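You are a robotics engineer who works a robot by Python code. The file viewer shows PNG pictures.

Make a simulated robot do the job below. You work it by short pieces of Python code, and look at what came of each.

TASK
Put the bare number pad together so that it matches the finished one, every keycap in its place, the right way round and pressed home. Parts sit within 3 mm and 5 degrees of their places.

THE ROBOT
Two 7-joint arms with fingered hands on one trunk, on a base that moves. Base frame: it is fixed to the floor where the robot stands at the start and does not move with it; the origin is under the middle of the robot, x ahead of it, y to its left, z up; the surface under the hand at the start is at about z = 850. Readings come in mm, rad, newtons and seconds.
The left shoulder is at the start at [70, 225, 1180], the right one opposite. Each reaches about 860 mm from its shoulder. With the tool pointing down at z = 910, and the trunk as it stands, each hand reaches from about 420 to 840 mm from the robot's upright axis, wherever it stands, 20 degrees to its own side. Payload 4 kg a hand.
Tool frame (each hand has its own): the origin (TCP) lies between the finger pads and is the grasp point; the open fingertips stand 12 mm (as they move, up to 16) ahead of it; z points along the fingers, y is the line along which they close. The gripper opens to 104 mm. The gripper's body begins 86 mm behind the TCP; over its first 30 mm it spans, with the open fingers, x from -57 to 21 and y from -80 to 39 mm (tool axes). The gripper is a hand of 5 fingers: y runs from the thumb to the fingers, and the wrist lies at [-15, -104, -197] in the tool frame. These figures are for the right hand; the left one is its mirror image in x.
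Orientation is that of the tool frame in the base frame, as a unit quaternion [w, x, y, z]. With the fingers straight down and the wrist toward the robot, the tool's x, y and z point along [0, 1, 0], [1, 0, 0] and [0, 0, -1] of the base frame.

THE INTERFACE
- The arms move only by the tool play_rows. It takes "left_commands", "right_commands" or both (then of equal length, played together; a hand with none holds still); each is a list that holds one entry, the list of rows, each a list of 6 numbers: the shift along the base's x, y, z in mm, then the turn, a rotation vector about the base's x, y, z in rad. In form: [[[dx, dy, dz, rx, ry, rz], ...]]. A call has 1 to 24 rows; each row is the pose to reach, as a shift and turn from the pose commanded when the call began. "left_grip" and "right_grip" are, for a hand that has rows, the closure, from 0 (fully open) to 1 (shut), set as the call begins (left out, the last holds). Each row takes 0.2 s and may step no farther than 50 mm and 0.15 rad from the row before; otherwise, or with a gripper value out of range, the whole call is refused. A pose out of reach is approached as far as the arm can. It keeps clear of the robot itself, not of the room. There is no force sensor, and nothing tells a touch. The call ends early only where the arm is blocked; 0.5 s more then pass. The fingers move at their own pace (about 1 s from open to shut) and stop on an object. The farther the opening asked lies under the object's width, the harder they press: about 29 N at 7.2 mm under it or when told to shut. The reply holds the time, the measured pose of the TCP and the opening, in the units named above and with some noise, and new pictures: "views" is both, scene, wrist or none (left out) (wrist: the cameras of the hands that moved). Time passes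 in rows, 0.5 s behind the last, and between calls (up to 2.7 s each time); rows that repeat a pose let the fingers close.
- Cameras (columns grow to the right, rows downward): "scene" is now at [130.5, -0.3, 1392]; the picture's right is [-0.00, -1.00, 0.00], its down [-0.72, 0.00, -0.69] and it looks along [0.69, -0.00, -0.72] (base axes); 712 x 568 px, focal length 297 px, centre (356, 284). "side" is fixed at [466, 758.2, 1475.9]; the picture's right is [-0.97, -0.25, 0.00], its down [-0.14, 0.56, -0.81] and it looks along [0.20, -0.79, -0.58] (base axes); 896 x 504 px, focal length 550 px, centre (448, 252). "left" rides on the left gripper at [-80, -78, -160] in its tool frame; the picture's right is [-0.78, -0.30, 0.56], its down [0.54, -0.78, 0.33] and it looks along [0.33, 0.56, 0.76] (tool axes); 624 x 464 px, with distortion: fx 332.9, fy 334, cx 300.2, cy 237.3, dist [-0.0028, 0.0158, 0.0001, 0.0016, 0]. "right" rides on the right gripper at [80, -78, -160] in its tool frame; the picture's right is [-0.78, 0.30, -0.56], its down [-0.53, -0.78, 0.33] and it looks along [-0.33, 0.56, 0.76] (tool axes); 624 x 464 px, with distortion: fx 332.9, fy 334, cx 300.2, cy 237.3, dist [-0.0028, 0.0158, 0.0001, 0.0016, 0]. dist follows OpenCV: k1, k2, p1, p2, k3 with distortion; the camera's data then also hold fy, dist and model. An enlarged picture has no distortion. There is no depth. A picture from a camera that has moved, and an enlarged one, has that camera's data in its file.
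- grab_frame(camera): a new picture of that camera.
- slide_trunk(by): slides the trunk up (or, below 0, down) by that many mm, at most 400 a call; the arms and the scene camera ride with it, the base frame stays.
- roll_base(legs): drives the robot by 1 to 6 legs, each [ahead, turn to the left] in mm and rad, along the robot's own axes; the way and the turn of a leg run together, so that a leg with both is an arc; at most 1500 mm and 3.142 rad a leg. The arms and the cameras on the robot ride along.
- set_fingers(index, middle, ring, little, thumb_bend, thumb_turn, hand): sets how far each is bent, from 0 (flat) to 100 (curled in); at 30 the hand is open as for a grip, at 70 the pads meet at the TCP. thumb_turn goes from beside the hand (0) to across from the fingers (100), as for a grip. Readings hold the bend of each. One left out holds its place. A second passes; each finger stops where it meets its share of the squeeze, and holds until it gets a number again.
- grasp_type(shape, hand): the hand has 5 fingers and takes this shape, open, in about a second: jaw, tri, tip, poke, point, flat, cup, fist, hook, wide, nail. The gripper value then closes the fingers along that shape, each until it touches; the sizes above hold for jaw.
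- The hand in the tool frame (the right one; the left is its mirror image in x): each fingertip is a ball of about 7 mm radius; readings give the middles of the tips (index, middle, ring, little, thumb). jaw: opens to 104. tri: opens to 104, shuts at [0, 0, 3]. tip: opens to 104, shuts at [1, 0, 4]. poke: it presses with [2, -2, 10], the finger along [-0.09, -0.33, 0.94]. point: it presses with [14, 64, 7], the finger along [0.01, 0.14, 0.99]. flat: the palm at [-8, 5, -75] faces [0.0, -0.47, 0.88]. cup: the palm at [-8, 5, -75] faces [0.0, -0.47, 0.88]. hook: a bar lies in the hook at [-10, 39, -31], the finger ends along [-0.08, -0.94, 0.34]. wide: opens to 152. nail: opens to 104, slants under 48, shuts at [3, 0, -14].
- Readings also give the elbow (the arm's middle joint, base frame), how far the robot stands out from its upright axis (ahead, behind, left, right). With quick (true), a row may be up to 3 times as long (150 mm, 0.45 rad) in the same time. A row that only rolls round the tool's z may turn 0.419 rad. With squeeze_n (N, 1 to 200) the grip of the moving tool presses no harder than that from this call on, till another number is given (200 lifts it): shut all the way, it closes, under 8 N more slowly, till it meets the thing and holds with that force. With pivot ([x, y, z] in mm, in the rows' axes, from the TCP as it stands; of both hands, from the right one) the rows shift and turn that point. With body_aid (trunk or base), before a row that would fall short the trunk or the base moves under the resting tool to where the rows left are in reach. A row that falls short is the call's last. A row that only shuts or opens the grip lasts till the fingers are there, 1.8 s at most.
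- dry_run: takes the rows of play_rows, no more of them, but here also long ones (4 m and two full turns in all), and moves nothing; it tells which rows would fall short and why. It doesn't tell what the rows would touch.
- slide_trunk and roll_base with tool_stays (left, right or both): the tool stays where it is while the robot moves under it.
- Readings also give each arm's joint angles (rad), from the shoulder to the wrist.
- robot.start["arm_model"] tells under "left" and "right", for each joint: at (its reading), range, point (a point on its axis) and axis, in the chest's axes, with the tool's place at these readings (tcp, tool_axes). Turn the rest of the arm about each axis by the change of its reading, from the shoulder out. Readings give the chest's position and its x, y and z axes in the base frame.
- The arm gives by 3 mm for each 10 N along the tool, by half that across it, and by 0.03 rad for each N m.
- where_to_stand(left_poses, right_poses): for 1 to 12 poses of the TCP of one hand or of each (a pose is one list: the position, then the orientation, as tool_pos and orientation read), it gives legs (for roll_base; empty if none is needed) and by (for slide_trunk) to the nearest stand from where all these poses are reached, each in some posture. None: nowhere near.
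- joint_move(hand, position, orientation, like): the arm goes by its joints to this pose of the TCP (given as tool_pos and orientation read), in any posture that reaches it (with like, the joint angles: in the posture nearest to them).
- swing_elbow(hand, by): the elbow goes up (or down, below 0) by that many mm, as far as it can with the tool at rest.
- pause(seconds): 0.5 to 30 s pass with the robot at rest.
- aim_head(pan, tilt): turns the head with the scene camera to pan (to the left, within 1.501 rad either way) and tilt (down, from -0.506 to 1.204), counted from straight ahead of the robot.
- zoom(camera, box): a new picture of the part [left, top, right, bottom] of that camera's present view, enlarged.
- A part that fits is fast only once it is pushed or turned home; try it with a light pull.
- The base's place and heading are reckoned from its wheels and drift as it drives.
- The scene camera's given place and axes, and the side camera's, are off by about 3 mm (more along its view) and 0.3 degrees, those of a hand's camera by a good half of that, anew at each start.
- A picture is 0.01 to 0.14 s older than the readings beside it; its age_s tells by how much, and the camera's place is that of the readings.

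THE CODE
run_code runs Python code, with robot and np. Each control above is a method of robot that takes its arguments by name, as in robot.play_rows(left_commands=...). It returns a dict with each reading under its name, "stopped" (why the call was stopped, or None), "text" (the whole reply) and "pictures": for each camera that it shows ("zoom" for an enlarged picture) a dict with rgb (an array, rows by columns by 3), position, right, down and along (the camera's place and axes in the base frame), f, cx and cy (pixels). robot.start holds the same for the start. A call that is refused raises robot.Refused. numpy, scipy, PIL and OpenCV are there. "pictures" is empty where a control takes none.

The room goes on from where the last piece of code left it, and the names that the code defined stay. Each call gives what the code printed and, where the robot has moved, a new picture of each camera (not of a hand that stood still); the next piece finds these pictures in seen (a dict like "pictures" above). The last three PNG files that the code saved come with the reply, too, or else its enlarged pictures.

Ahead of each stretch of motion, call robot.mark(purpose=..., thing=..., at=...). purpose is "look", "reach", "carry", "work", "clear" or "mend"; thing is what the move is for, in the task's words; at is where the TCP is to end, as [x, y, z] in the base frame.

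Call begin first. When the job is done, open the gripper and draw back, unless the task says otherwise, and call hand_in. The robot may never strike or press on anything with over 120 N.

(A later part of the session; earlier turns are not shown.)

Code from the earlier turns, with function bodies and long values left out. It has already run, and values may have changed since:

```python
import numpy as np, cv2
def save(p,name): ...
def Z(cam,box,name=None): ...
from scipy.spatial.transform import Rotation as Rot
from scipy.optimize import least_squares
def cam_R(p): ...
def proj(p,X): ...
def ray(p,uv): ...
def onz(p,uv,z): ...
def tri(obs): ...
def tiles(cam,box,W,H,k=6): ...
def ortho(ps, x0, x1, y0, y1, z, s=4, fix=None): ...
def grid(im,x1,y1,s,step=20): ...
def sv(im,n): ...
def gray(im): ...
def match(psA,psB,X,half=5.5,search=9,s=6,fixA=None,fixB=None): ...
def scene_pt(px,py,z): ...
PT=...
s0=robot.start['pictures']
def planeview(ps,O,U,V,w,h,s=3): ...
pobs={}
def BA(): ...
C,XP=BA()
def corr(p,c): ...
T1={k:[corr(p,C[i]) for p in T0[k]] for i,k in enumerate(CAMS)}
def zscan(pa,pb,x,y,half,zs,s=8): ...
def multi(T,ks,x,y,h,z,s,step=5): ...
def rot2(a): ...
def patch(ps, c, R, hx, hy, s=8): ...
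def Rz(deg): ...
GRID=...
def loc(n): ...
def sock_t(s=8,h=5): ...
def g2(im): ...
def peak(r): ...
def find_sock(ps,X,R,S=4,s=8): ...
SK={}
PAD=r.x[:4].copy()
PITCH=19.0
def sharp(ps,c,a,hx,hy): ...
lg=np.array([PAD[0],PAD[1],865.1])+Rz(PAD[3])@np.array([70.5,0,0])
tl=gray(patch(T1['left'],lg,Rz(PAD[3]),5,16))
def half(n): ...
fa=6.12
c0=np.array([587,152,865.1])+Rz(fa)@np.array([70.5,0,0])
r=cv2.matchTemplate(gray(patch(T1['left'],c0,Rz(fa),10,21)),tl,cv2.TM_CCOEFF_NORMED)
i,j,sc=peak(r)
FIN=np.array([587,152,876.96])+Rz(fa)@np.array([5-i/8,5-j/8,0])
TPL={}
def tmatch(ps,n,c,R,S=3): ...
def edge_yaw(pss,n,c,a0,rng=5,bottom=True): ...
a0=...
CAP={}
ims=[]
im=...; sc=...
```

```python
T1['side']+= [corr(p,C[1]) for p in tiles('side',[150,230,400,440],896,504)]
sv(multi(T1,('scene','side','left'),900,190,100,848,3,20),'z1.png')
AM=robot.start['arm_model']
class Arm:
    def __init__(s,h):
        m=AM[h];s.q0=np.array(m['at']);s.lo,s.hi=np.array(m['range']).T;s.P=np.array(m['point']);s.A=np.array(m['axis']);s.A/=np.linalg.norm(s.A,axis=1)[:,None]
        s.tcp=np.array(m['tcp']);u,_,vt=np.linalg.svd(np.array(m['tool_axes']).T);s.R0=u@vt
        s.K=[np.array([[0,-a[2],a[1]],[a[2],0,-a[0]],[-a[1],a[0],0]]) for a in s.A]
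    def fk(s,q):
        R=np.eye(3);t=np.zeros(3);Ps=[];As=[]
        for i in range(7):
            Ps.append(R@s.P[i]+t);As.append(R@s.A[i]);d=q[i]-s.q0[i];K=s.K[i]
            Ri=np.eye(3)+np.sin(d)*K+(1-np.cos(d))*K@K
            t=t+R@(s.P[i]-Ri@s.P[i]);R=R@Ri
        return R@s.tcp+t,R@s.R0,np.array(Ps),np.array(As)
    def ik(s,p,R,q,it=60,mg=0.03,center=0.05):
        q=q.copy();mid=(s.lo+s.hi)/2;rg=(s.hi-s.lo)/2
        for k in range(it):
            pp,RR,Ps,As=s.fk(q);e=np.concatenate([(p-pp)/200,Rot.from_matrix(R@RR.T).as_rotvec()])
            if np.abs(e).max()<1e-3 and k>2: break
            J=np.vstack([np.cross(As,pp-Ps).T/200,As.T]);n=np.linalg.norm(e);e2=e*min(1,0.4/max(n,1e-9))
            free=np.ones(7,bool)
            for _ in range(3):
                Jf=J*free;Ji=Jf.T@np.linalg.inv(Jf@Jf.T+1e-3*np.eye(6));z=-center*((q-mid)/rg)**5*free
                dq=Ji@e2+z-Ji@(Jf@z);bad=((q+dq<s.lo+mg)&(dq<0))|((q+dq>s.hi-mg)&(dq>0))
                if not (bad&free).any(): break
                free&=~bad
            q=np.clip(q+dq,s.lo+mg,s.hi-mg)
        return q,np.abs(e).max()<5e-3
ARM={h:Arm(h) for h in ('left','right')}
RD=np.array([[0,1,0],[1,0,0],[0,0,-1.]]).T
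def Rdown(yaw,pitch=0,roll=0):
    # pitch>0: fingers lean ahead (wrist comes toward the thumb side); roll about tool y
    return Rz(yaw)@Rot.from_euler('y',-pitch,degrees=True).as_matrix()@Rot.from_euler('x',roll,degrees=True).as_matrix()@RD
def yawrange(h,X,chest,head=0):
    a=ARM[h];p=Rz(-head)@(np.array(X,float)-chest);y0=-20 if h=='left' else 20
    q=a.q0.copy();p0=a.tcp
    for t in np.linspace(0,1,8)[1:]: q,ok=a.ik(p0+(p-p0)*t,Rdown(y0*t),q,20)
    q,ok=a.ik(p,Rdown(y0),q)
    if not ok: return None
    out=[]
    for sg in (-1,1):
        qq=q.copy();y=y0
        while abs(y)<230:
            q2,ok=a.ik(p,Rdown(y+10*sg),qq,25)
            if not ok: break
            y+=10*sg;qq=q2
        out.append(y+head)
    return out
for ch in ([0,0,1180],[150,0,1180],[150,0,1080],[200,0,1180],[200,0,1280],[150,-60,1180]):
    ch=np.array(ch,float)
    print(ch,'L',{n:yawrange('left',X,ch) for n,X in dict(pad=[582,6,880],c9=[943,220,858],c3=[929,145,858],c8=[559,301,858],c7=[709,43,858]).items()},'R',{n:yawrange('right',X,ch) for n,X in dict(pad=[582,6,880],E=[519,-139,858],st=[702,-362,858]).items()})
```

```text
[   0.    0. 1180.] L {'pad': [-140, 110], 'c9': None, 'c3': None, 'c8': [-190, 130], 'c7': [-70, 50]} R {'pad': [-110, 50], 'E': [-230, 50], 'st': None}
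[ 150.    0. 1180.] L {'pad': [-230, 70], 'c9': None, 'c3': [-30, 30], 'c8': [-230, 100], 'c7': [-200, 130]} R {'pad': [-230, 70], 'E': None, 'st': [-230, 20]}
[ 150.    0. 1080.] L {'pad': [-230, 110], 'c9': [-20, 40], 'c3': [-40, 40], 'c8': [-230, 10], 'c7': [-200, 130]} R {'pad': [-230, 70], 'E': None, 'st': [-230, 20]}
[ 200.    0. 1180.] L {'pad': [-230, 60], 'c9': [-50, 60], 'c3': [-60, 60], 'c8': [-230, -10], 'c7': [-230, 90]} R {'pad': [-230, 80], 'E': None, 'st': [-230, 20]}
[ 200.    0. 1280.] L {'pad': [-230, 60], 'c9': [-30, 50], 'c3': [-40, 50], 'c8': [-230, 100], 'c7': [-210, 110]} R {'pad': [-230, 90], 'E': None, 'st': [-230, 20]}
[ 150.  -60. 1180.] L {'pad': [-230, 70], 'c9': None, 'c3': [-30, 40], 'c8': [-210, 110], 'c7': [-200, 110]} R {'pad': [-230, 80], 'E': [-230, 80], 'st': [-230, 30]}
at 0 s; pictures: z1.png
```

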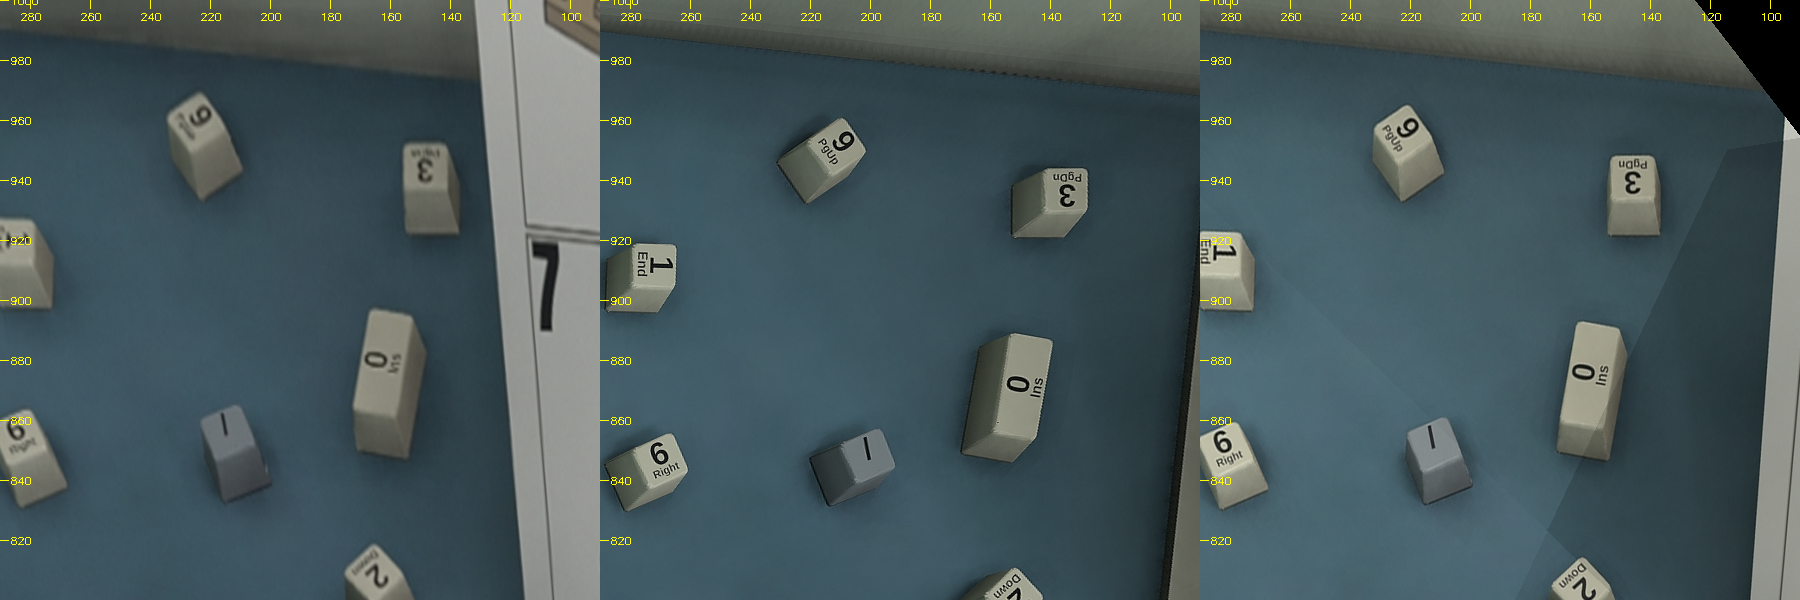

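```python
ST={k:v for k,v in robot.start.items()}
def q2R(q): return Rot.from_quat([q[1],q[2],q[3],q[0]]).as_matrix()
def R2q(R): x,y,z,w=Rot.from_matrix(R).as_quat(); return [w,x,y,z]
def dry(h,poses,p0=None,R0=None):
    p0=np.array(ST[h+'_tool_pos']) if p0 is None else p0;R0=q2R(ST[h+'_orientation']) if R0 is None else R0
    rows=[[*(np.array(p,float)-p0),*Rot.from_matrix(R@R0.T).as_rotvec()] for p,R in poses]
    return robot.dry_run(**{h+'_commands':[np.array(rows).tolist()]})
sh=np.array([200,0,0])
r=dry('left',[(np.array([582,6,900])-sh,Rdown(y)) for y in range(-20,-231,-15)]);print(r['text']);print(r.keys())
r=dry('left',[(np.array([582,6,900])-sh,Rdown(y)) for y in range(-20,131,15)]);print(r['text'])
```

```text
left hand would fall short: row 12, 13, 14, 15 (row 12: the arm would meet the robot's body; short by 1.0 mm and 1.78 rad; another posture of the arm reaches the last pose; with body_aid the robot looks for a place from which the rows are in reach)
left fingertips at the last pose, as now bent (base frame): [[350.0, 54.0, 898.0], [336.0, 43.0, 897.0], [322.0, 33.0, 901.0], [313.0, 21.0, 921.0], [420.0, -40.0, 899.0]]
dict_keys(['stopped', 'text', 'left hand would fall short', 'left fingertips at the last pose, as now bent (base frame)', 'pictures'])
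left hand would fall short: row 7, 8, 9, 10, 11 (row 7: joint 6, 7 at its end (1 is at the shoulder); short by 2.0 mm and 0.07 rad; another posture of the arm reaches the last pose; with body_aid the robot looks for a place from which the rows are in reach)
left fingertips at the last pose, as now bent (base frame): [[350.0, 54.0, 898.0], [336.0, 43.0, 897.0], [322.0, 33.0, 901.0], [313.0, 21.0, 921.0], [420.0, -40.0, 899.0]]
at 0 s; pictures: scene, side
```

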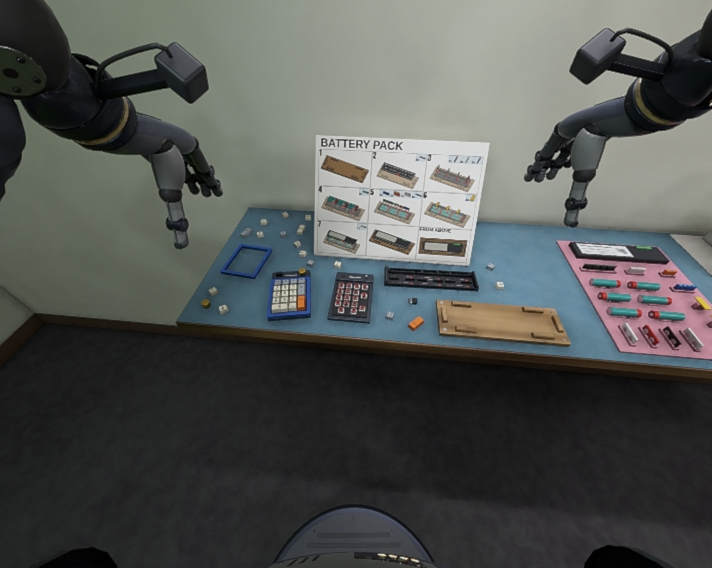

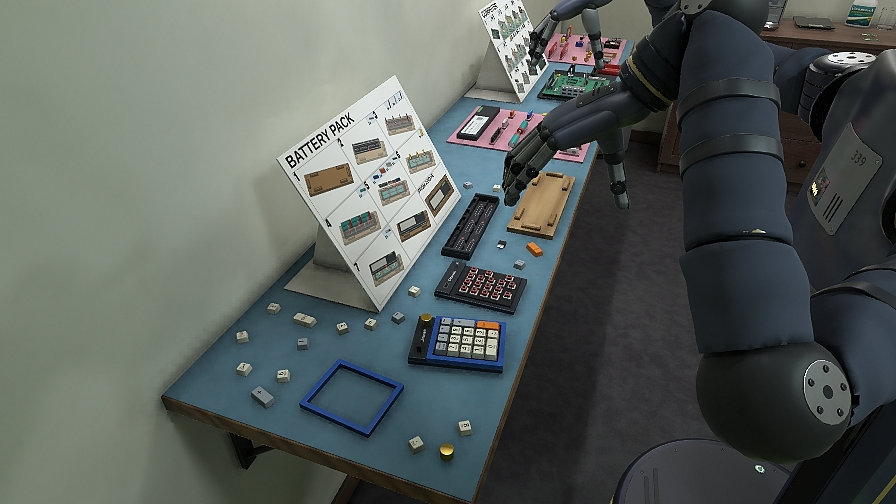

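```python
import time, re
def dry_stand(h,poses,stand):
    c=np.array([stand[0],stand[1],stand[3]],float);Rr=Rz(-stand[2])
    r=dry(h,[(Rr@(np.array(p,float)-c),Rr@R) for p,R in poses])
    m=re.search(r'would fall short: row (\d+)[^(]*\((.*?)short by',r['text'])
    return (int(m.group(1))-1,m.group(2)) if m else (len(poses),'')
def drange(h,X,stand,y0=None,roll=0):
    y0=(-20 if h=='left' else 20) if y0 is None else y0; out=[]
    for sg in (-1,1):
        ys=[y0+10*sg*i for i in range(22)]
        k,why=dry_stand(h,[(X,Rdown(y,0,roll)) for y in ys],stand)
        out.append(ys[k-1] if k else None)
    return out
t0=time.time()
for stand in ([0,0,0,0],[100,0,0,0],[150,0,0,0],[200,0,0,0],[200,0,0,-80],[200,-80,0,0],[200,-80,15,0],[200,0,20,0],[240,0,0,0],[240,-60,0,-60],[150,-60,0,-60]):
    print(stand,'L',[drange('left',X,stand) for X in ([562,0,880],[620,30,880],[943,220,858],[559,301,858])],'R',[drange('right',X,stand) for X in ([582,6,880],[519,-139,858],[702,-362,858])])
print(time.time()-t0)
sd=corr(s0['side'],C[1]);sc_=corr(s0['scene'],C[0])
PC=[tri([(sc_,u),(sd,v)])[0] for u,v in (((316,135),(277,157)),((490,141),(395,75)),((314,256),(378,310)),((469,266),(461,198)))];print(np.array(PC))
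z=Z('side',[150,130,420,330],'z1.png');zs=corr(z,C[1])
```

```text
[0, 0, 0, 0] L [[-160, 120], [-120, 100], [None, None], [-180, 150]] R [[-110, 50], [-180, 50], [None, None]]
[100, 0, 0, 0] L [[-180, 90], [-180, 120], [None, None], [-180, 110]] R [[-180, 70], [-180, 70], [-160, 20]]
[150, 0, 0, 0] L [[-180, 70], [-180, 110], [None, None], [-180, 110]] R [[-180, 90], [-180, 70], [-180, 20]]
[200, 0, 0, 0] L [[-180, 60], [-180, 70], [-50, 70], [-180, 0]] R [[-180, 100], [None, None], [-180, 20]]
[200, 0, 0, -80] L [[-180, 80], [-180, 110], [-60, 70], [None, None]] R [[-180, 110], [None, None], [-180, 20]]
[200, -80, 0, 0] L [[-180, 60], [-180, 80], [-40, 70], [-180, 120]] R [[-180, 140], [None, None], [-180, 40]]
[200, -80, 15, 0] L [[-160, 80], [-160, 90], [None, None], [-160, 120]] R [[-160, 100], [None, None], [-160, 130]]
[200, 0, 20, 0] L [[-160, 70], [-160, 100], [None, None], [-160, 110]] R [[None, None], [None, None], [-160, 130]]
[240, 0, 0, 0] L [[-180, 50], [-180, 60], [-70, 90], [None, None]] R [[-180, 110], [None, None], [-180, 20]]
[240, -60, 0, -60] L [[None, None], [-180, 100], [-70, 100], [None, None]] R [[-180, 160], [None, None], [-180, 30]]
[150, -60, 0, -60] L [[-180, 110], [-180, 120], [-20, 40], [-180, 120]] R [[-180, 130], [-180, 80], [-180, 30]]
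189.94163131713867
[[ 897.9    92.74 1114.42]
 [ 853.39 -321.07 1115.22]
 [ 750.97  108.66  852.99]
 [ 706.53 -307.11  850.24]]
at 0 s; pictures: scene, side, z1.png
```

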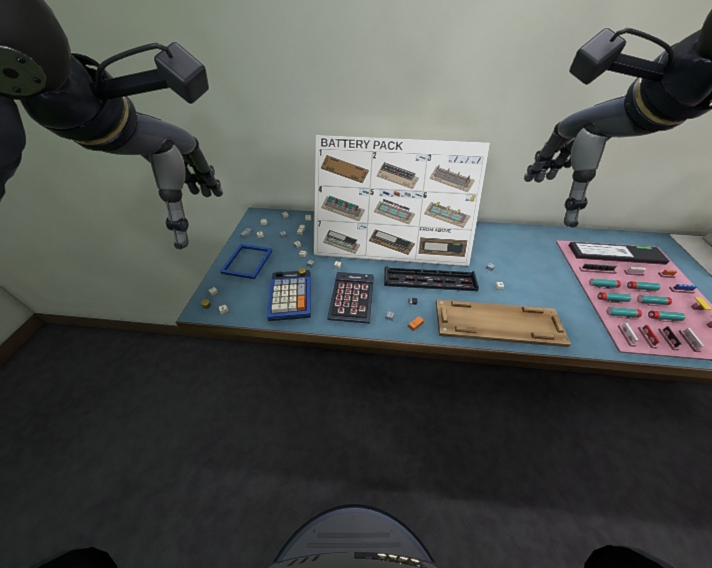

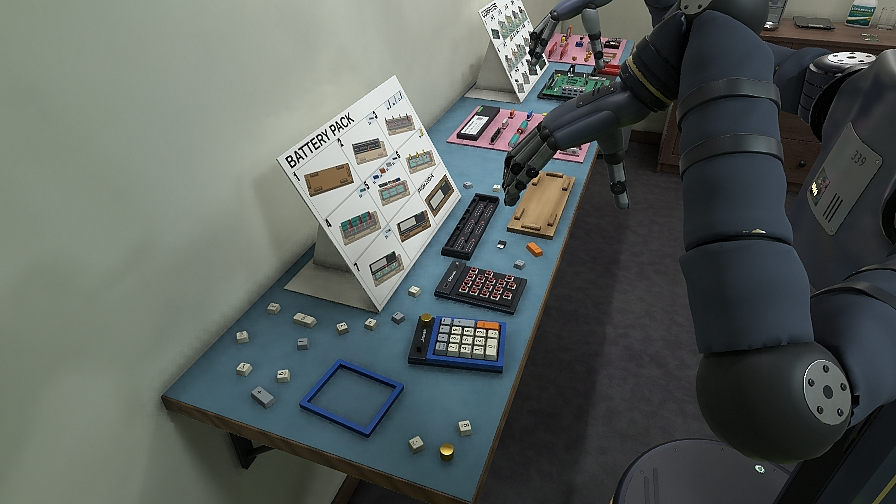

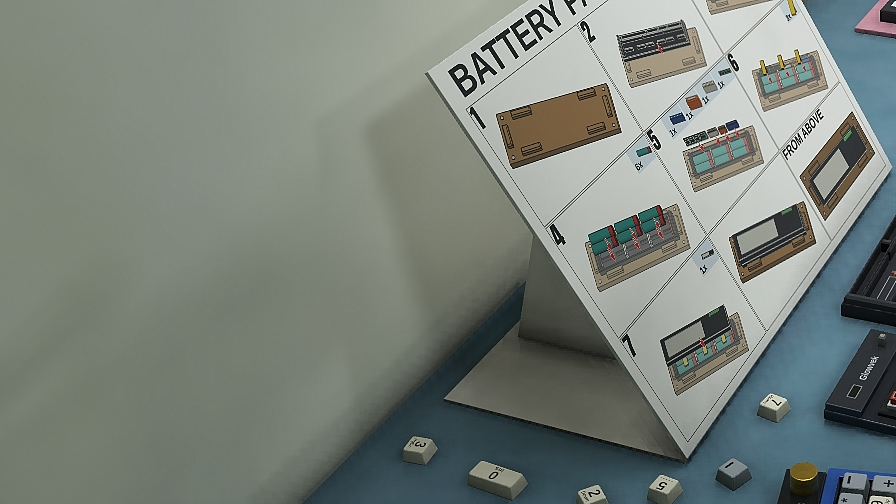

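```python
def unwrap_rv(v,prev):
    a=np.linalg.norm(v)
    if a<1e-9: return v
    c=[v/a*(a+2*np.pi*k) for k in (-1,0,1)]
    return min(c,key=lambda x:np.linalg.norm(x-prev))
def dry(h,poses,p0=None,R0=None):
    p0=np.array(ST[h+'_tool_pos']) if p0 is None else p0;R0=q2R(ST[h+'_orientation']) if R0 is None else R0
    rows=[];prev=np.zeros(3)
    for p,R in poses:
        prev=unwrap_rv(Rot.from_matrix(R@R0.T).as_rotvec(),prev);rows.append([*(np.array(p,float)-p0),*prev])
    return robot.dry_run(**{h+'_commands':[np.array(rows).tolist()]})
def sockpos(n): return PAD[:3]+Rz(PAD[3])@loc(n)
def wrap(a,c=0): return (a-c+180)%360-180+c
def opt(h,n,k,stand,roll=0,X=None,a=None,Y=None):
    X=CAP[n][:3] if X is None else np.array(X,float);a=CAP[n][3] if a is None else a;Y=sockpos(n)+[0,0,8] if Y is None else np.array(Y,float)
    y1=wrap(a+90*k,-30 if h=='left' else 0);y2=PAD[3]+90*k
    up=np.array([0,0,50.]);y0=-40 if h=='left' else 20
    ps=[(np.array([640,100*(1 if h=='left' else -1.5),960.]),Rdown(y0)),(X+up,Rdown(y1,0,roll)),(X,Rdown(y1,0,roll))]
    for t in (0,.33,.67,1): ps.append((X+up+(Y-X)*t,Rdown(y1+(y2-y1)*t,0,roll)))
    ps.append((Y,Rdown(y2,0,roll)))
    k_,why=dry_stand(h,ps,stand)
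    return '%s%s %d>%d %s'%(h[0],n,y1,y2,'ok' if k_==len(ps) else 'X%d(%s)'%(k_,why[7:32]))
OPTS=[('left',n,k,0) for n,ks in {'/':(0,-1),'-':(0,-1),'7':(-1,1),'8':(0,1),'9':(0,1),'+':(0,-1),'5':(-1,),'6':(0,-1),'1':(0,1),'2':(0,1),'0':(-1,),'.':(0,1),'N':(0,),'E':(-1,)}.items() for k in ks]+[('left','3',1,20)]+[('right',n,k,0) for n,ks in {'N':(0,1),'E':(0,-1),'*':(0,-1),'4':(0,1)}.items() for k in ks]
print(Rdown(-90,0,20))
for stand in ([200,-30,0,-90],[170,-40,0,-110]):
    print(stand)
    print('\n'.join(opt(h,n,k,stand,roll) for h,n,k,roll in OPTS))
```

```text
[[ 0.94  0.    0.34]
 [ 0.   -1.    0.  ]
 [ 0.34  0.   -0.94]]
[200, -30, 0, -90]
l/ 22>-6 ok
l/ -67>-96 ok
l- -27>-6 ok
l- -117>-96 ok
l7 73>-96 ok
l7 -106>83 ok
l8 -153>-6 ok
l8 -63>83 X4(joint 4 at its end (1 is )
l9 -55>-6 ok
l9 34>83 ok
l+ -24>-6 ok
l+ -114>-96 X1(the arm is stretched; )
l5 -12>-96 ok
l6 23>-6 ok
l6 -66>-96 ok
l1 -91>-6 X1(the arm is stretched; )
l1 -1>83 ok
l2 -137>-6 ok
l2 -47>83 ok
l0 -9>-96 ok
l. -134>-6 X6(joint 4 at its end (1 is )
l. -44>83 X4(joint 4 at its end (1 is )
lN -110>-6 ok
lE 39>-96 ok
l3 -89>83 ok
rN -110>-6 ok
rN -20>83 X6(joint 7 at its end (1 is )
rE 129>-6 X1(joint 7 at its end (1 is )
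rE 39>-96 X1(joint 4 at its end (1 is )
r* 46>-6 X1(joint 7 at its end (1 is )
r* -43>-96 ok
r4 -91>-6 ok
r4 -1>83 ok
[170, -40, 0, -110]
l/ 22>-6 ok
l/ -67>-96 ok
l- -27>-6 ok
l- -117>-96 ok
l7 73>-96 ok
l7 -106>83 ok
l8 -153>-6 ok
l8 -63>83 ok
l9 -55>-6 X1(the arm is stretched; )
l9 34>83 ok
l+ -24>-6 ok
l+ -114>-96 X1(the arm is stretched; )
l5 -12>-96 ok
l6 23>-6 ok
l6 -66>-96 ok
l1 -91>-6 X1(the arm is stretched; )
l1 -1>83 ok
l2 -137>-6 X1(joint 6 at its end (1 is )
l2 -47>83 ok
l0 -9>-96 ok
l. -134>-6 ok
l. -44>83 ok
lN -110>-6 ok
lE 39>-96 ok
l3 -89>83 ok
rN -110>-6 ok
rN -20>83 X6(joint 7 at its end (1 is )
rE 129>-6 X1(joint 7 at its end (1 is )
rE 39>-96 X1(joint 4 at its end (1 is )
r* 46>-6 X1(joint 7 at its end (1 is )
r* -43>-96 ok
r4 -91>-6 ok
r4 -1>83 X6(joint 7 at its end (1 is )
at 0 s; pictures: scene, side
```

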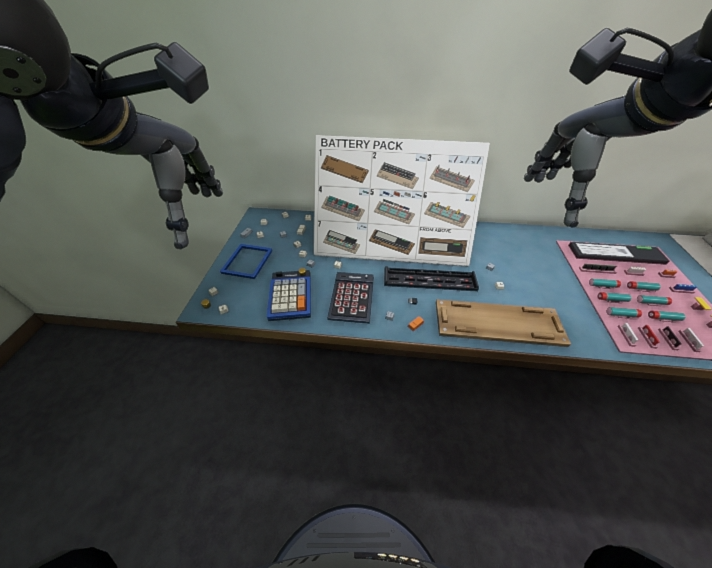

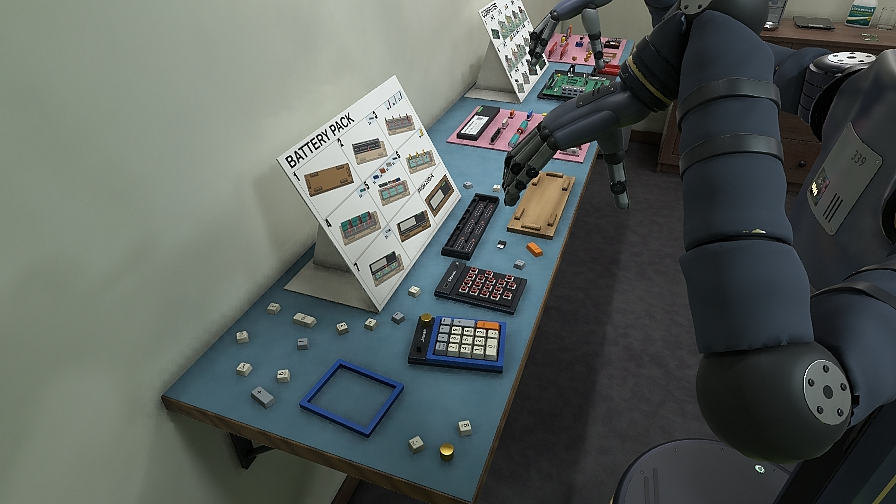

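```python
print(Rdown(0,0,30))
def seq(h,ps,stand):
    k_,why=dry_stand(h,ps,stand); return 'ok' if k_==len(ps) else 'X%d/%d(%s)'%(k_,len(ps),why[7:40])
REC=np.array([585,-144,855.]);SLOT=np.array([655,26,871.]);up=np.array([0,0,50.])
for stand in ([180,0,0,-100],[180,-30,0,-100]):
    print(stand)
    print('frame',opt('left','5',-1,stand,0,[726,287.4,855],-12,[582,6,865]))
    print('knob',opt('left','5',-1,stand,0,[573,344,857],0,[649,-31,875]))
    for h,y2,r1 in (('right',84,30),('right',84,40),('left',-96,50),('left',84,50)):
        ps=[(np.array([640,-100 if h=='right' else 100,960.]),Rdown(0)),(REC+up,Rdown(-5,0,r1)),(REC,Rdown(-5,0,r1))]+[(REC+up+(SLOT-REC)*t,Rdown(-5+(y2+5)*t,0,r1-90*t)) for t in (0,.25,.5,.75,1)]+[(SLOT,Rdown(y2,0,r1-90))]
        print(h,y2,r1,seq(h,ps,stand))
    print('\n'.join(opt(h,n,k,stand,roll) for h,n,k,roll in OPTS if n in '789123.NE4*'))
```

```text
[[ 0.    1.    0.  ]
 [ 0.87  0.    0.5 ]
 [ 0.5   0.   -0.87]]
[180, 0, 0, -100]
frame l5 -102>-96 ok
knob l5 -90>-96 ok
right 84 30 X1/9(joint 4 at its end (1 is at the s)
right 84 40 X1/9(joint 4 at its end (1 is at the s)
left -96 50 X1/9(the arm would meet the robot's bo)
left 84 50 X1/9(the arm would meet the robot's bo)
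l7 73>-96 ok
l7 -106>83 ok
l8 -153>-6 ok
l8 -63>83 X4(joint 4 at its end (1 is )
l9 -55>-6 X1(the arm is stretched; )
l9 34>83 ok
l1 -91>-6 X1(the arm is stretched; )
l1 -1>83 ok
l2 -137>-6 ok
l2 -47>83 ok
l. -134>-6 ok
l. -44>83 X5(joint 4 at its end (1 is )
lN -110>-6 ok
lE 39>-96 ok
l3 -89>83 ok
rN -110>-6 ok
rN -20>83 X6(joint 7 at its end (1 is )
rE 129>-6 X1(joint 7 at its end (1 is )
rE 39>-96 X1(joint 4 at its end (1 is )
r* 46>-6 X1(joint 7 at its end (1 is )
r* -43>-96 ok
r4 -91>-6 ok
r4 -1>83 X6(joint 7 at its end (1 is )
[180, -30, 0, -100]
frame l5 -102>-96 ok
knob l5 -90>-96 ok
right 84 30 X1/9(joint 4 at its end (1 is at the s)
right 84 40 X1/9(joint 4 at its end (1 is at the s)
left -96 50 X1/9(the arm would meet the robot's bo)
left 84 50 X1/9(the arm would meet the robot's bo)
l7 73>-96 ok
l7 -106>83 ok
l8 -153>-6 ok
l8 -63>83 X5(joint 4 at its end (1 is )
l9 -55>-6 X1(the arm is stretched; )
l9 34>83 ok
l1 -91>-6 X1(the arm is stretched; )
l1 -1>83 ok
l2 -137>-6 ok
l2 -47>83 ok
l. -134>-6 ok
l. -44>83 X5(joint 4 at its end (1 is )
lN -110>-6 ok
lE 39>-96 ok
l3 -89>83 ok
rN -110>-6 ok
rN -20>83 X6(joint 7 at its end (1 is )
rE 129>-6 X1(joint 7 at its end (1 is )
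rE 39>-96 X1(joint 4 at its end (1 is )
r* 46>-6 X1(joint 7 at its end (1 is )
r* -43>-96 ok
r4 -91>-6 ok
r4 -1>83 X6(joint 7 at its end (1 is )
at 0 s; pictures: scene, side
```

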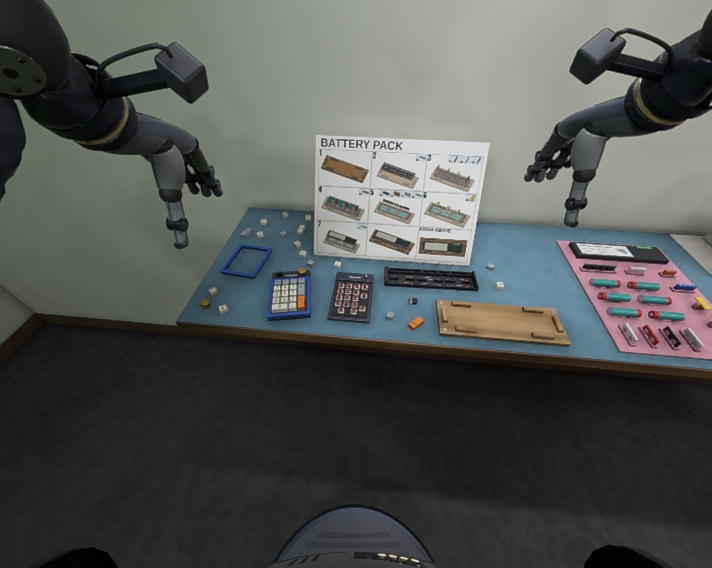

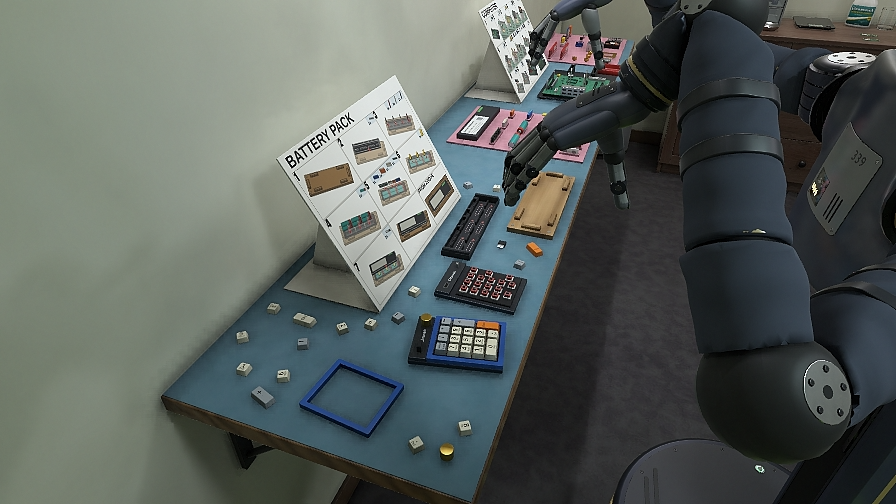

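```python
for stand in ([0,0,0,0],[0,0,0,-100]):
    print(stand)
    print('frame',opt('left','5',-1,stand,0,[726,287.4,855],-12,[582,6,865]))
    print('knob',opt('left','5',0,stand,0,[573,344,857],0,[649,-31,875]))
    for h,y2,r1 in (('right',84,25),('right',84,35),('right',84,45),('right',-96,40),('left',-96,50),('left',84,50)):
        ps=[(REC+up,Rdown(-5,0,r1)),(REC,Rdown(-5,0,r1))]+[(REC+up+(SLOT-REC)*t,Rdown(-5+(y2+5)*t,0,r1-90*t)) for t in (0,.25,.5,.75,1)]+[(SLOT,Rdown(y2,0,r1-90))]
        print(h,y2,r1,seq(h,ps,stand))
    print('\n'.join(opt(h,n,k,stand,roll) for h,n,k,roll in OPTS if n in '8.NE'))
z=Z('side',[490,60,660,220],'z1.png')
z=Z('scene',[510,90,650,240],'z2.png')
```

```text
[0, 0, 0, 0]
frame l5 -102>-96 X1(the arm is stretched; )
knob l5 0>-6 ok
right 84 25 X6/8(joint 5, 7 at its end (1 is at th)
right 84 35 X7/8(joint 5, 7 at its end (1 is at th)
right 84 45 ok
right -96 40 X5/8(the arm is stretched; )
left -96 50 X0/8(the arm would meet the robot's bo)
left 84 50 X0/8(the arm would meet the robot's bo)
l8 -153>-6 ok
l8 -63>83 ok
l. -134>-6 X1(joint 4 at its end (1 is )
l. -44>83 ok
lN -110>-6 ok
lE 39>-96 ok
rN -110>-6 ok
rN -20>83 X6(joint 7 at its end (1 is )
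rE 129>-6 X1(joint 7 at its end (1 is )
rE 39>-96 ok
[0, 0, 0, -100]
frame l5 -102>-96 X1(the arm is stretched; )
knob l5 0>-6 ok
right 84 25 X7/8(joint 5, 7 at its end (1 is at th)
right 84 35 ok
right 84 45 ok
right -96 40 X5/8(the arm would meet the robot's bo)
left -96 50 X0/8(joint 2 at its end (1 is at the s)
left 84 50 X0/8(joint 2 at its end (1 is at the s)
l8 -153>-6 ok
l8 -63>83 ok
l. -134>-6 X1(joint 6 at its end (1 is )
l. -44>83 ok
lN -110>-6 ok
lE 39>-96 ok
rN -110>-6 ok
rN -20>83 X6(joint 7 at its end (1 is )
rE 129>-6 X1(joint 7 at its end (1 is )
rE 39>-96 ok
at 0 s; pictures: scene, side, z1.png, z2.png
```

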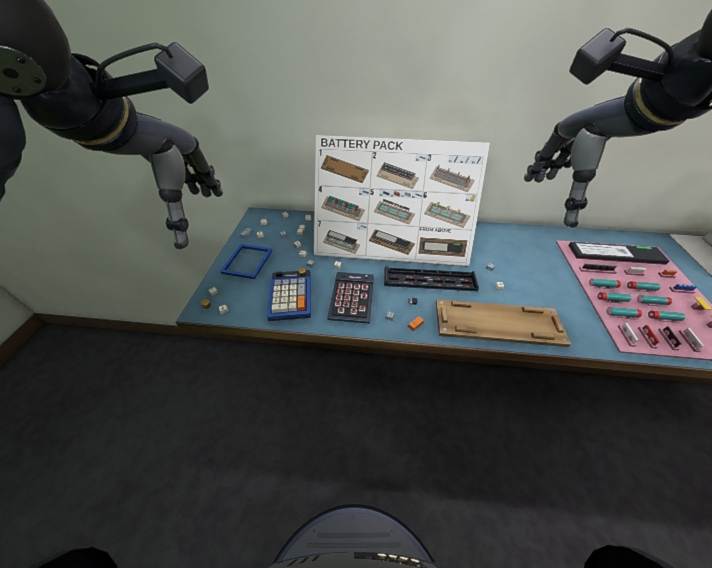

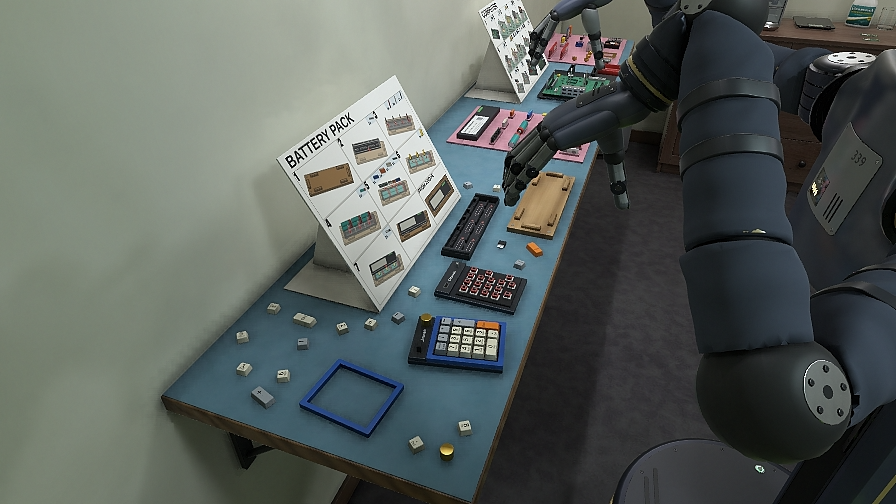

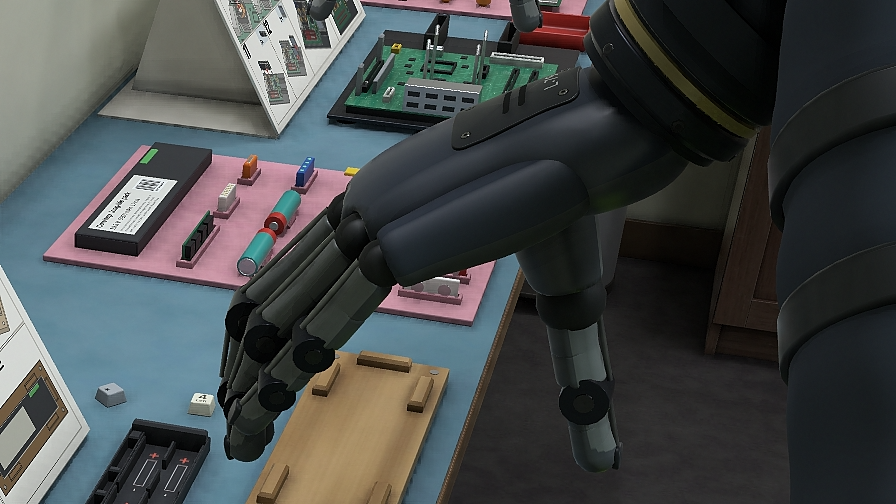

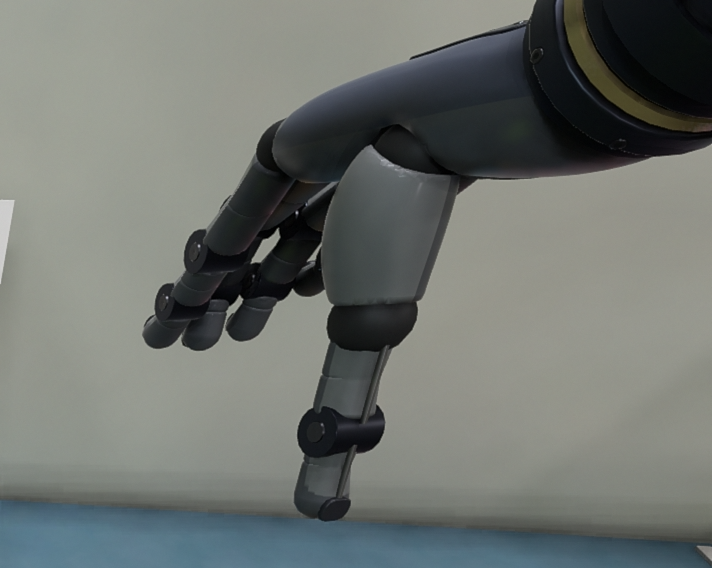

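```python
def upd(r,show=False):
    for k,v in r.items():
        if k not in('pictures','text'): ST[k]=v
    if r.get('stopped'): print('STOPPED',r['stopped'])
    if show: print(r['text'])
    return r
robot.mark(purpose='reach',thing='receiver plug',at=[585,-144,856])
r=upd(robot.slide_trunk(by=-100))
r=upd(robot.grasp_type(shape='tip',hand='right'),True)
z=Z('scene',[500,90,660,240],'z2.png')
z=Z('side',[470,20,660,200],'z1.png')
```

```text
t: 2.8
left_tool_pos: [466.8, 206.4, 1073.8]
left_orientation: [0.0, 0.707, 0.707, -0.002]
left_grip_width: 103.8
left_shape: jaw
left_bend: [30.0, 30.0, 30.0, 30.0, 30.0, 97.0]
left_fingertips: [[-6.4, 58.0, 3.0], [11.5, 57.8, 3.5], [27.3, 59.7, 0.3], [43.0, 56.7, -18.5], [0.1, -58.5, 2.1]]
left_joint angles: [1.48, 0.805, -0.745, 2.112, 1.25, -2.011, 1.028]
left_elbow: [309.6, 451.5, 1069.4]
right_tool_pos: [504.9, -279.8, 1077.9]
right_orientation: [0.0, 0.707, 0.707, 0.0]
right_grip_width: 97.8
right_shape: tip
right_bend: [31.0, 92.0, 93.0, 92.0, 30.0, 97.0]
right_fingertips: [[0.1, 58.4, 2.8], [-9.4, -3.8, -45.9], [-25.4, -7.8, -52.4], [-37.3, -8.9, -55.5], [0.9, -59.2, 1.9]]
right_joint angles: [1.436, 0.948, -0.709, 1.958, -1.909, 1.887, -2.377]
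right_elbow: [272.5, -489.4, 1065.8]
trunk travel left (down, up): [-575.0, 365.0]
robot x, y, heading: [-3.3, -0.1, 0.002]
stands out: [572.0, 270.0, 531.0, 566.0]
chest position: [0.1, -0.8, 1080.0]
chest axes: [[1.0, 0.0, -0.0001], [0.0, 1.0, 0.0], [0.0001, 0.0, 1.0]]
head pan, tilt: [-0.003, 0.81]
at 5 s; pictures: scene, right, left, side, z2.png, z1.png
```

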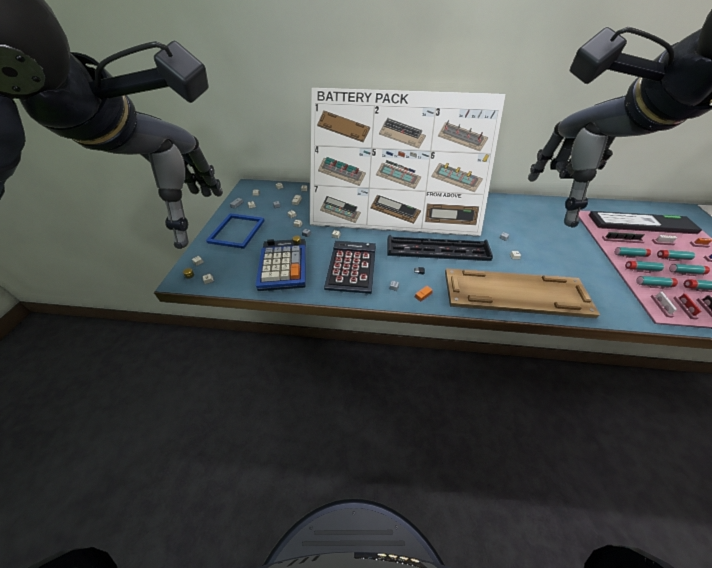

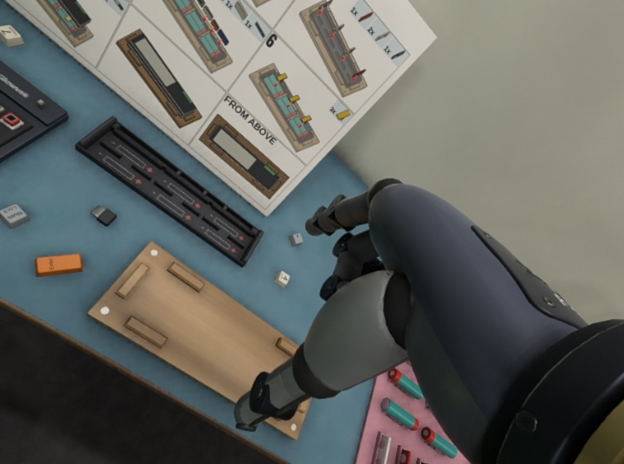

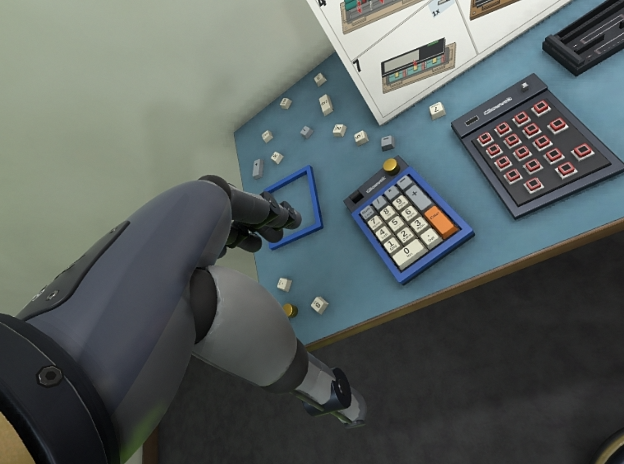

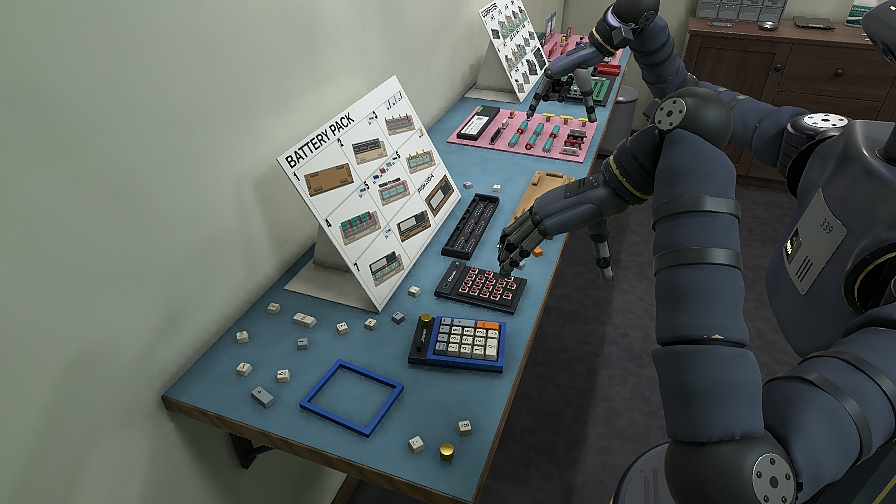

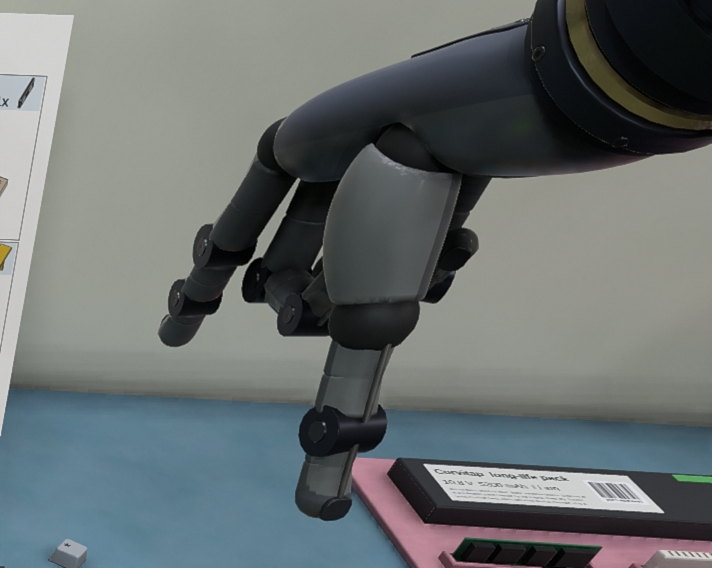

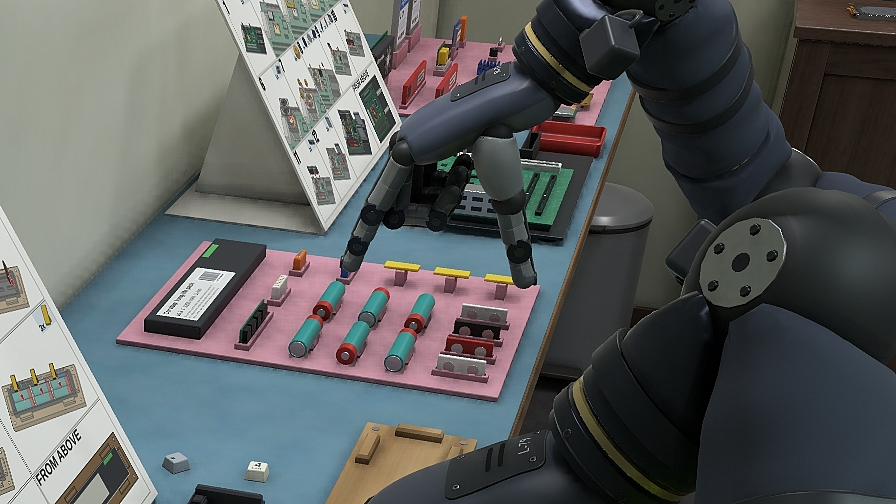

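```python
SIZE={'scene':(712,568),'side':(896,504),'left':(624,464),'right':(624,464)}
REF={}
def addref(name,ps,c,R,hx,hy): REF[name]=dict(c=np.array(c,float),R=R,hx=hx,hy=hy,t=cv2.GaussianBlur(gray(patch(ps,c,R,hx,hy)),(0,0),1.0))
def capref(name,n,c,R):
    hx,hy=half(n);REF[name]=dict(c=np.array(c,float),R=R,hx=6.25+hx,hy=6.25+hy,t=TPL[n])
for n in GRID:
    if n not in '+E': capref('F'+n,n,FIN+Rz(fa)@loc(n),Rz(fa))
    capref('C'+n,n,CAP[n][:3],Rz(CAP[n][3]))
    REF['S'+n]=dict(c=sockpos(n),R=Rz(PAD[3]),hx=4.5,hy=4.5,t=sock_t(8,4.5),g=1)
addref('Slogo',T1['left'],lg,Rz(PAD[3]),5,16)
for i,n in enumerate(('p1','p2','p3')): addref('T'+n,T1['right'],XP[n],Rz(-5),5,7)
addref('Tq1',T1['right'],XP['p1']+Rz(-5)@np.array([-21.8,0,0]),Rz(-5),4,7);addref('Tq2',T1['right'],XP['p2']+Rz(-5)@np.array([-21.8,0,0]),Rz(-5),4,7)
PP=np.array([XP[n] for n in pobs]);pc=PP.mean(0);nrm=np.linalg.svd(PP-pc)[2][2];nrm*=np.sign(nrm[2]);print('poster normal',nrm,np.abs((PP-pc)@nrm).max())
pl=np.cross(nrm,[0,0,1.]);pl/=np.linalg.norm(pl);pl*=np.sign(pl[1]);RP=np.array([np.cross(pl,nrm),pl,nrm]).T
PS=[corr(p,C[0]) for p in PT['scene']];PSD=[corr(p,C[1]) for p in PT['side']]
for n in pobs:
    if XP[n][2]<1020: addref(n,PS,XP[n],RP,9,9)
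print(len(REF))
def view(cam): return robot.grab_frame(camera=cam)['pictures'][cam]
def snap(cam,pts,k=3,rad=14,p=None):
    # enlarged pictures that cover the given world points
    p=view(cam) if p is None else p;W,H=SIZE[cam];pts=np.atleast_2d(np.array(pts,float))
    d=(pts-np.array(p['position']))@np.array(p['along']);uv=proj(p,pts);r=p['f']*rad/np.maximum(d,1)
    ok=(d>60)&(uv[:,0]>0)&(uv[:,0]<W)&(uv[:,1]>0)&(uv[:,1]<H);uv=uv[ok];r=r[ok];w,h=W/k,H/k;out=[]
    lo=np.maximum(uv-r[:,None],0);hi=np.minimum(uv+r[:,None],[W,H]);left=np.ones(len(uv),bool)
    while left.any():
        best=None
        for x in lo[left,0]:
            for y in lo[left,1]:
                cov=left&(lo[:,0]>=x)&(hi[:,0]<=x+w)&(lo[:,1]>=y)&(hi[:,1]<=y+h)
                if best is None or cov.sum()>best.sum(): best=cov
        if not best.any(): best=np.zeros(len(uv),bool);best[np.argmax(left)]=True
        c=(lo[best].min(0)+hi[best].max(0))/2;x=int(np.clip(c[0]-w/2,0,W-w));y=int(np.clip(c[1]-h/2,0,H-h))
        out.append(robot.zoom(camera=cam,box=[x,y,int(x+w),int(y+h)])['pictures']['zoom']);left&=~best
    return out
def refmatch(ps,f,S):
    im=patch(ps,f['c'],f['R'],f['hx']+S,f['hy']+S)
    if (im.sum(2)==0).mean()>0.3: return None,0
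    g=cv2.GaussianBlur(g2(im) if f.get('g') else gray(im),(0,0),1.0)
    i,j,sc=peak(cv2.matchTemplate(g,f['t'],cv2.TM_CCOEFF_NORMED))
    return f['c']+f['R'][:,0]*(S-i/8)+f['R'][:,1]*(S-j/8),sc
def solve_cam(o,X,Y,c0=np.zeros(6),sp=2.0,sr=0.006):
    D=Y-o;D/=np.linalg.norm(D,axis=1)[:,None];sig=np.array([sp]*3+[sr]*3)
    f=lambda c:np.concatenate([(np.cross(Rot.from_rotvec(c[3:]).apply(D),X-o-c[:3])/0.08).ravel(),(c-c0)/sig])
    r=least_squares(f,c0,loss='soft_l1',f_scale=1.5,x_scale=sig);r=least_squares(f,r.x,loss='cauchy',f_scale=2,x_scale=sig)
    return r.x,np.linalg.norm(r.fun[:-6].reshape(-1,3),axis=1)*0.08
def register(ps,keys=None,c0=np.zeros(6),S=6,verb=True,sp=2.0,sr=0.006):
    keys=list(REF) if keys is None else keys;c=np.array(c0,float);o=np.array(ps[0]['position'],float)
    for S_ in (S,2):
        qs=[corr(p,c) for p in ps];X=[];Y=[];nm=[]
        for k in keys:
            f=REF[k];v=qs[0]['position']-f['c']
            if v@f['R'][:,2]<0.25*np.linalg.norm(v): continue
            y,sc=refmatch(qs,f,S_)
            if sc>(0.6 if f.get('g') else 0.8):
                X.append(f['c']);Y.append(o+Rot.from_rotvec(c[3:]).inv().apply(y-qs[0]['position']));nm.append(k)
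        if len(X)<1: print('no features');return ps,c,[]
        c,res=solve_cam(o,np.array(X),np.array(Y),np.array(c0,float),sp,sr)
    if verb: print('reg n=%d in=%d med=%.2f'%(len(X),(res<0.3).sum(),np.median(res)),c[:3],np.degrees(c[3:]),'out:',[k for k,e in zip(nm,res) if e>=0.3])
    return [corr(p,c) for p in ps],c,nm
HE={'right':(np.array([80,-78,-160.]),None),'left':(np.array([-80,-78,-160.]),None)}
for h in HE:
    p=s0[h];Rt=q2R(robot.start[h+'_orientation']);print(h,Rt.T@(np.array(p['position'])-robot.start[h+'_tool_pos']),Rt.T@cam_R(p).T)
t0=time.time()
for cam,c0 in (('right',C[3]),('left',C[2]),('scene',C[0])):
    p=view(cam);ps=snap(cam,[f['c'] for f in REF.values()],3,12,p);print(cam,len(ps),p['position'],p['along'],ps[0]['position'],time.time()-t0)
    qs,c,nm=register(ps,c0=c0);print(qs[0]['position'],time.time()-t0)
    T1[cam+'2']=qs
print(T1['right'][0]['position'],T1['left'][0]['position'],T1['scene'][0]['position'])
```

```text
poster normal [-0.86  0.09  0.5 ] 0.14941118353920307
90
right [  79.3  -77.8 -159.3] [[-0.78 -0.53 -0.34]
 [ 0.29 -0.78  0.56]
 [-0.56  0.33  0.76]]
left [ -79.95  -76.85 -160.36] [[-0.78  0.54  0.33]
 [-0.3  -0.78  0.56]
 [ 0.56  0.33  0.76]]
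right 6 [ 426.6 -198.9 1239.3] [ 0.56 -0.33 -0.76] [ 426.6 -198.9 1239.3] 10.381931781768799
reg n=36 in=35 med=0.05 [ 1.43  1.39 -1.11] [-0.12 -0.07 -0.1 ] out: ['P43']
[ 428.03 -197.51 1238.19] 14.607122898101807
left 6 [ 390.   126.1 1233.7] [ 0.56  0.33 -0.76] [ 390.   126.1 1233.7] 24.66814422607422
reg n=50 in=50 med=0.04 [-0.2   0.44 -0.39] [ 0.06  0.05 -0.26] out: []
[ 389.8   126.54 1233.31] 29.015504360198975
scene 3 [ 130.4   -0.3 1291.2] [ 0.69 -0.   -0.72] [ 130.4   -0.3 1291.2] 35.58546328544617
reg n=75 in=74 med=0.05 [-2.36 -1.15  1.87] [-0.21  0.21 -0.05] out: ['P43']
[ 128.04   -1.45 1293.07] 41.214632511138916
[ 428.32 -197.88 1338.09] [ 390.21  126.35 1332.97] [ 128.35   -1.67 1394.03]
at 20 s; pictures: 438_zoom.png, 439_zoom.png, 440_zoom.png
```

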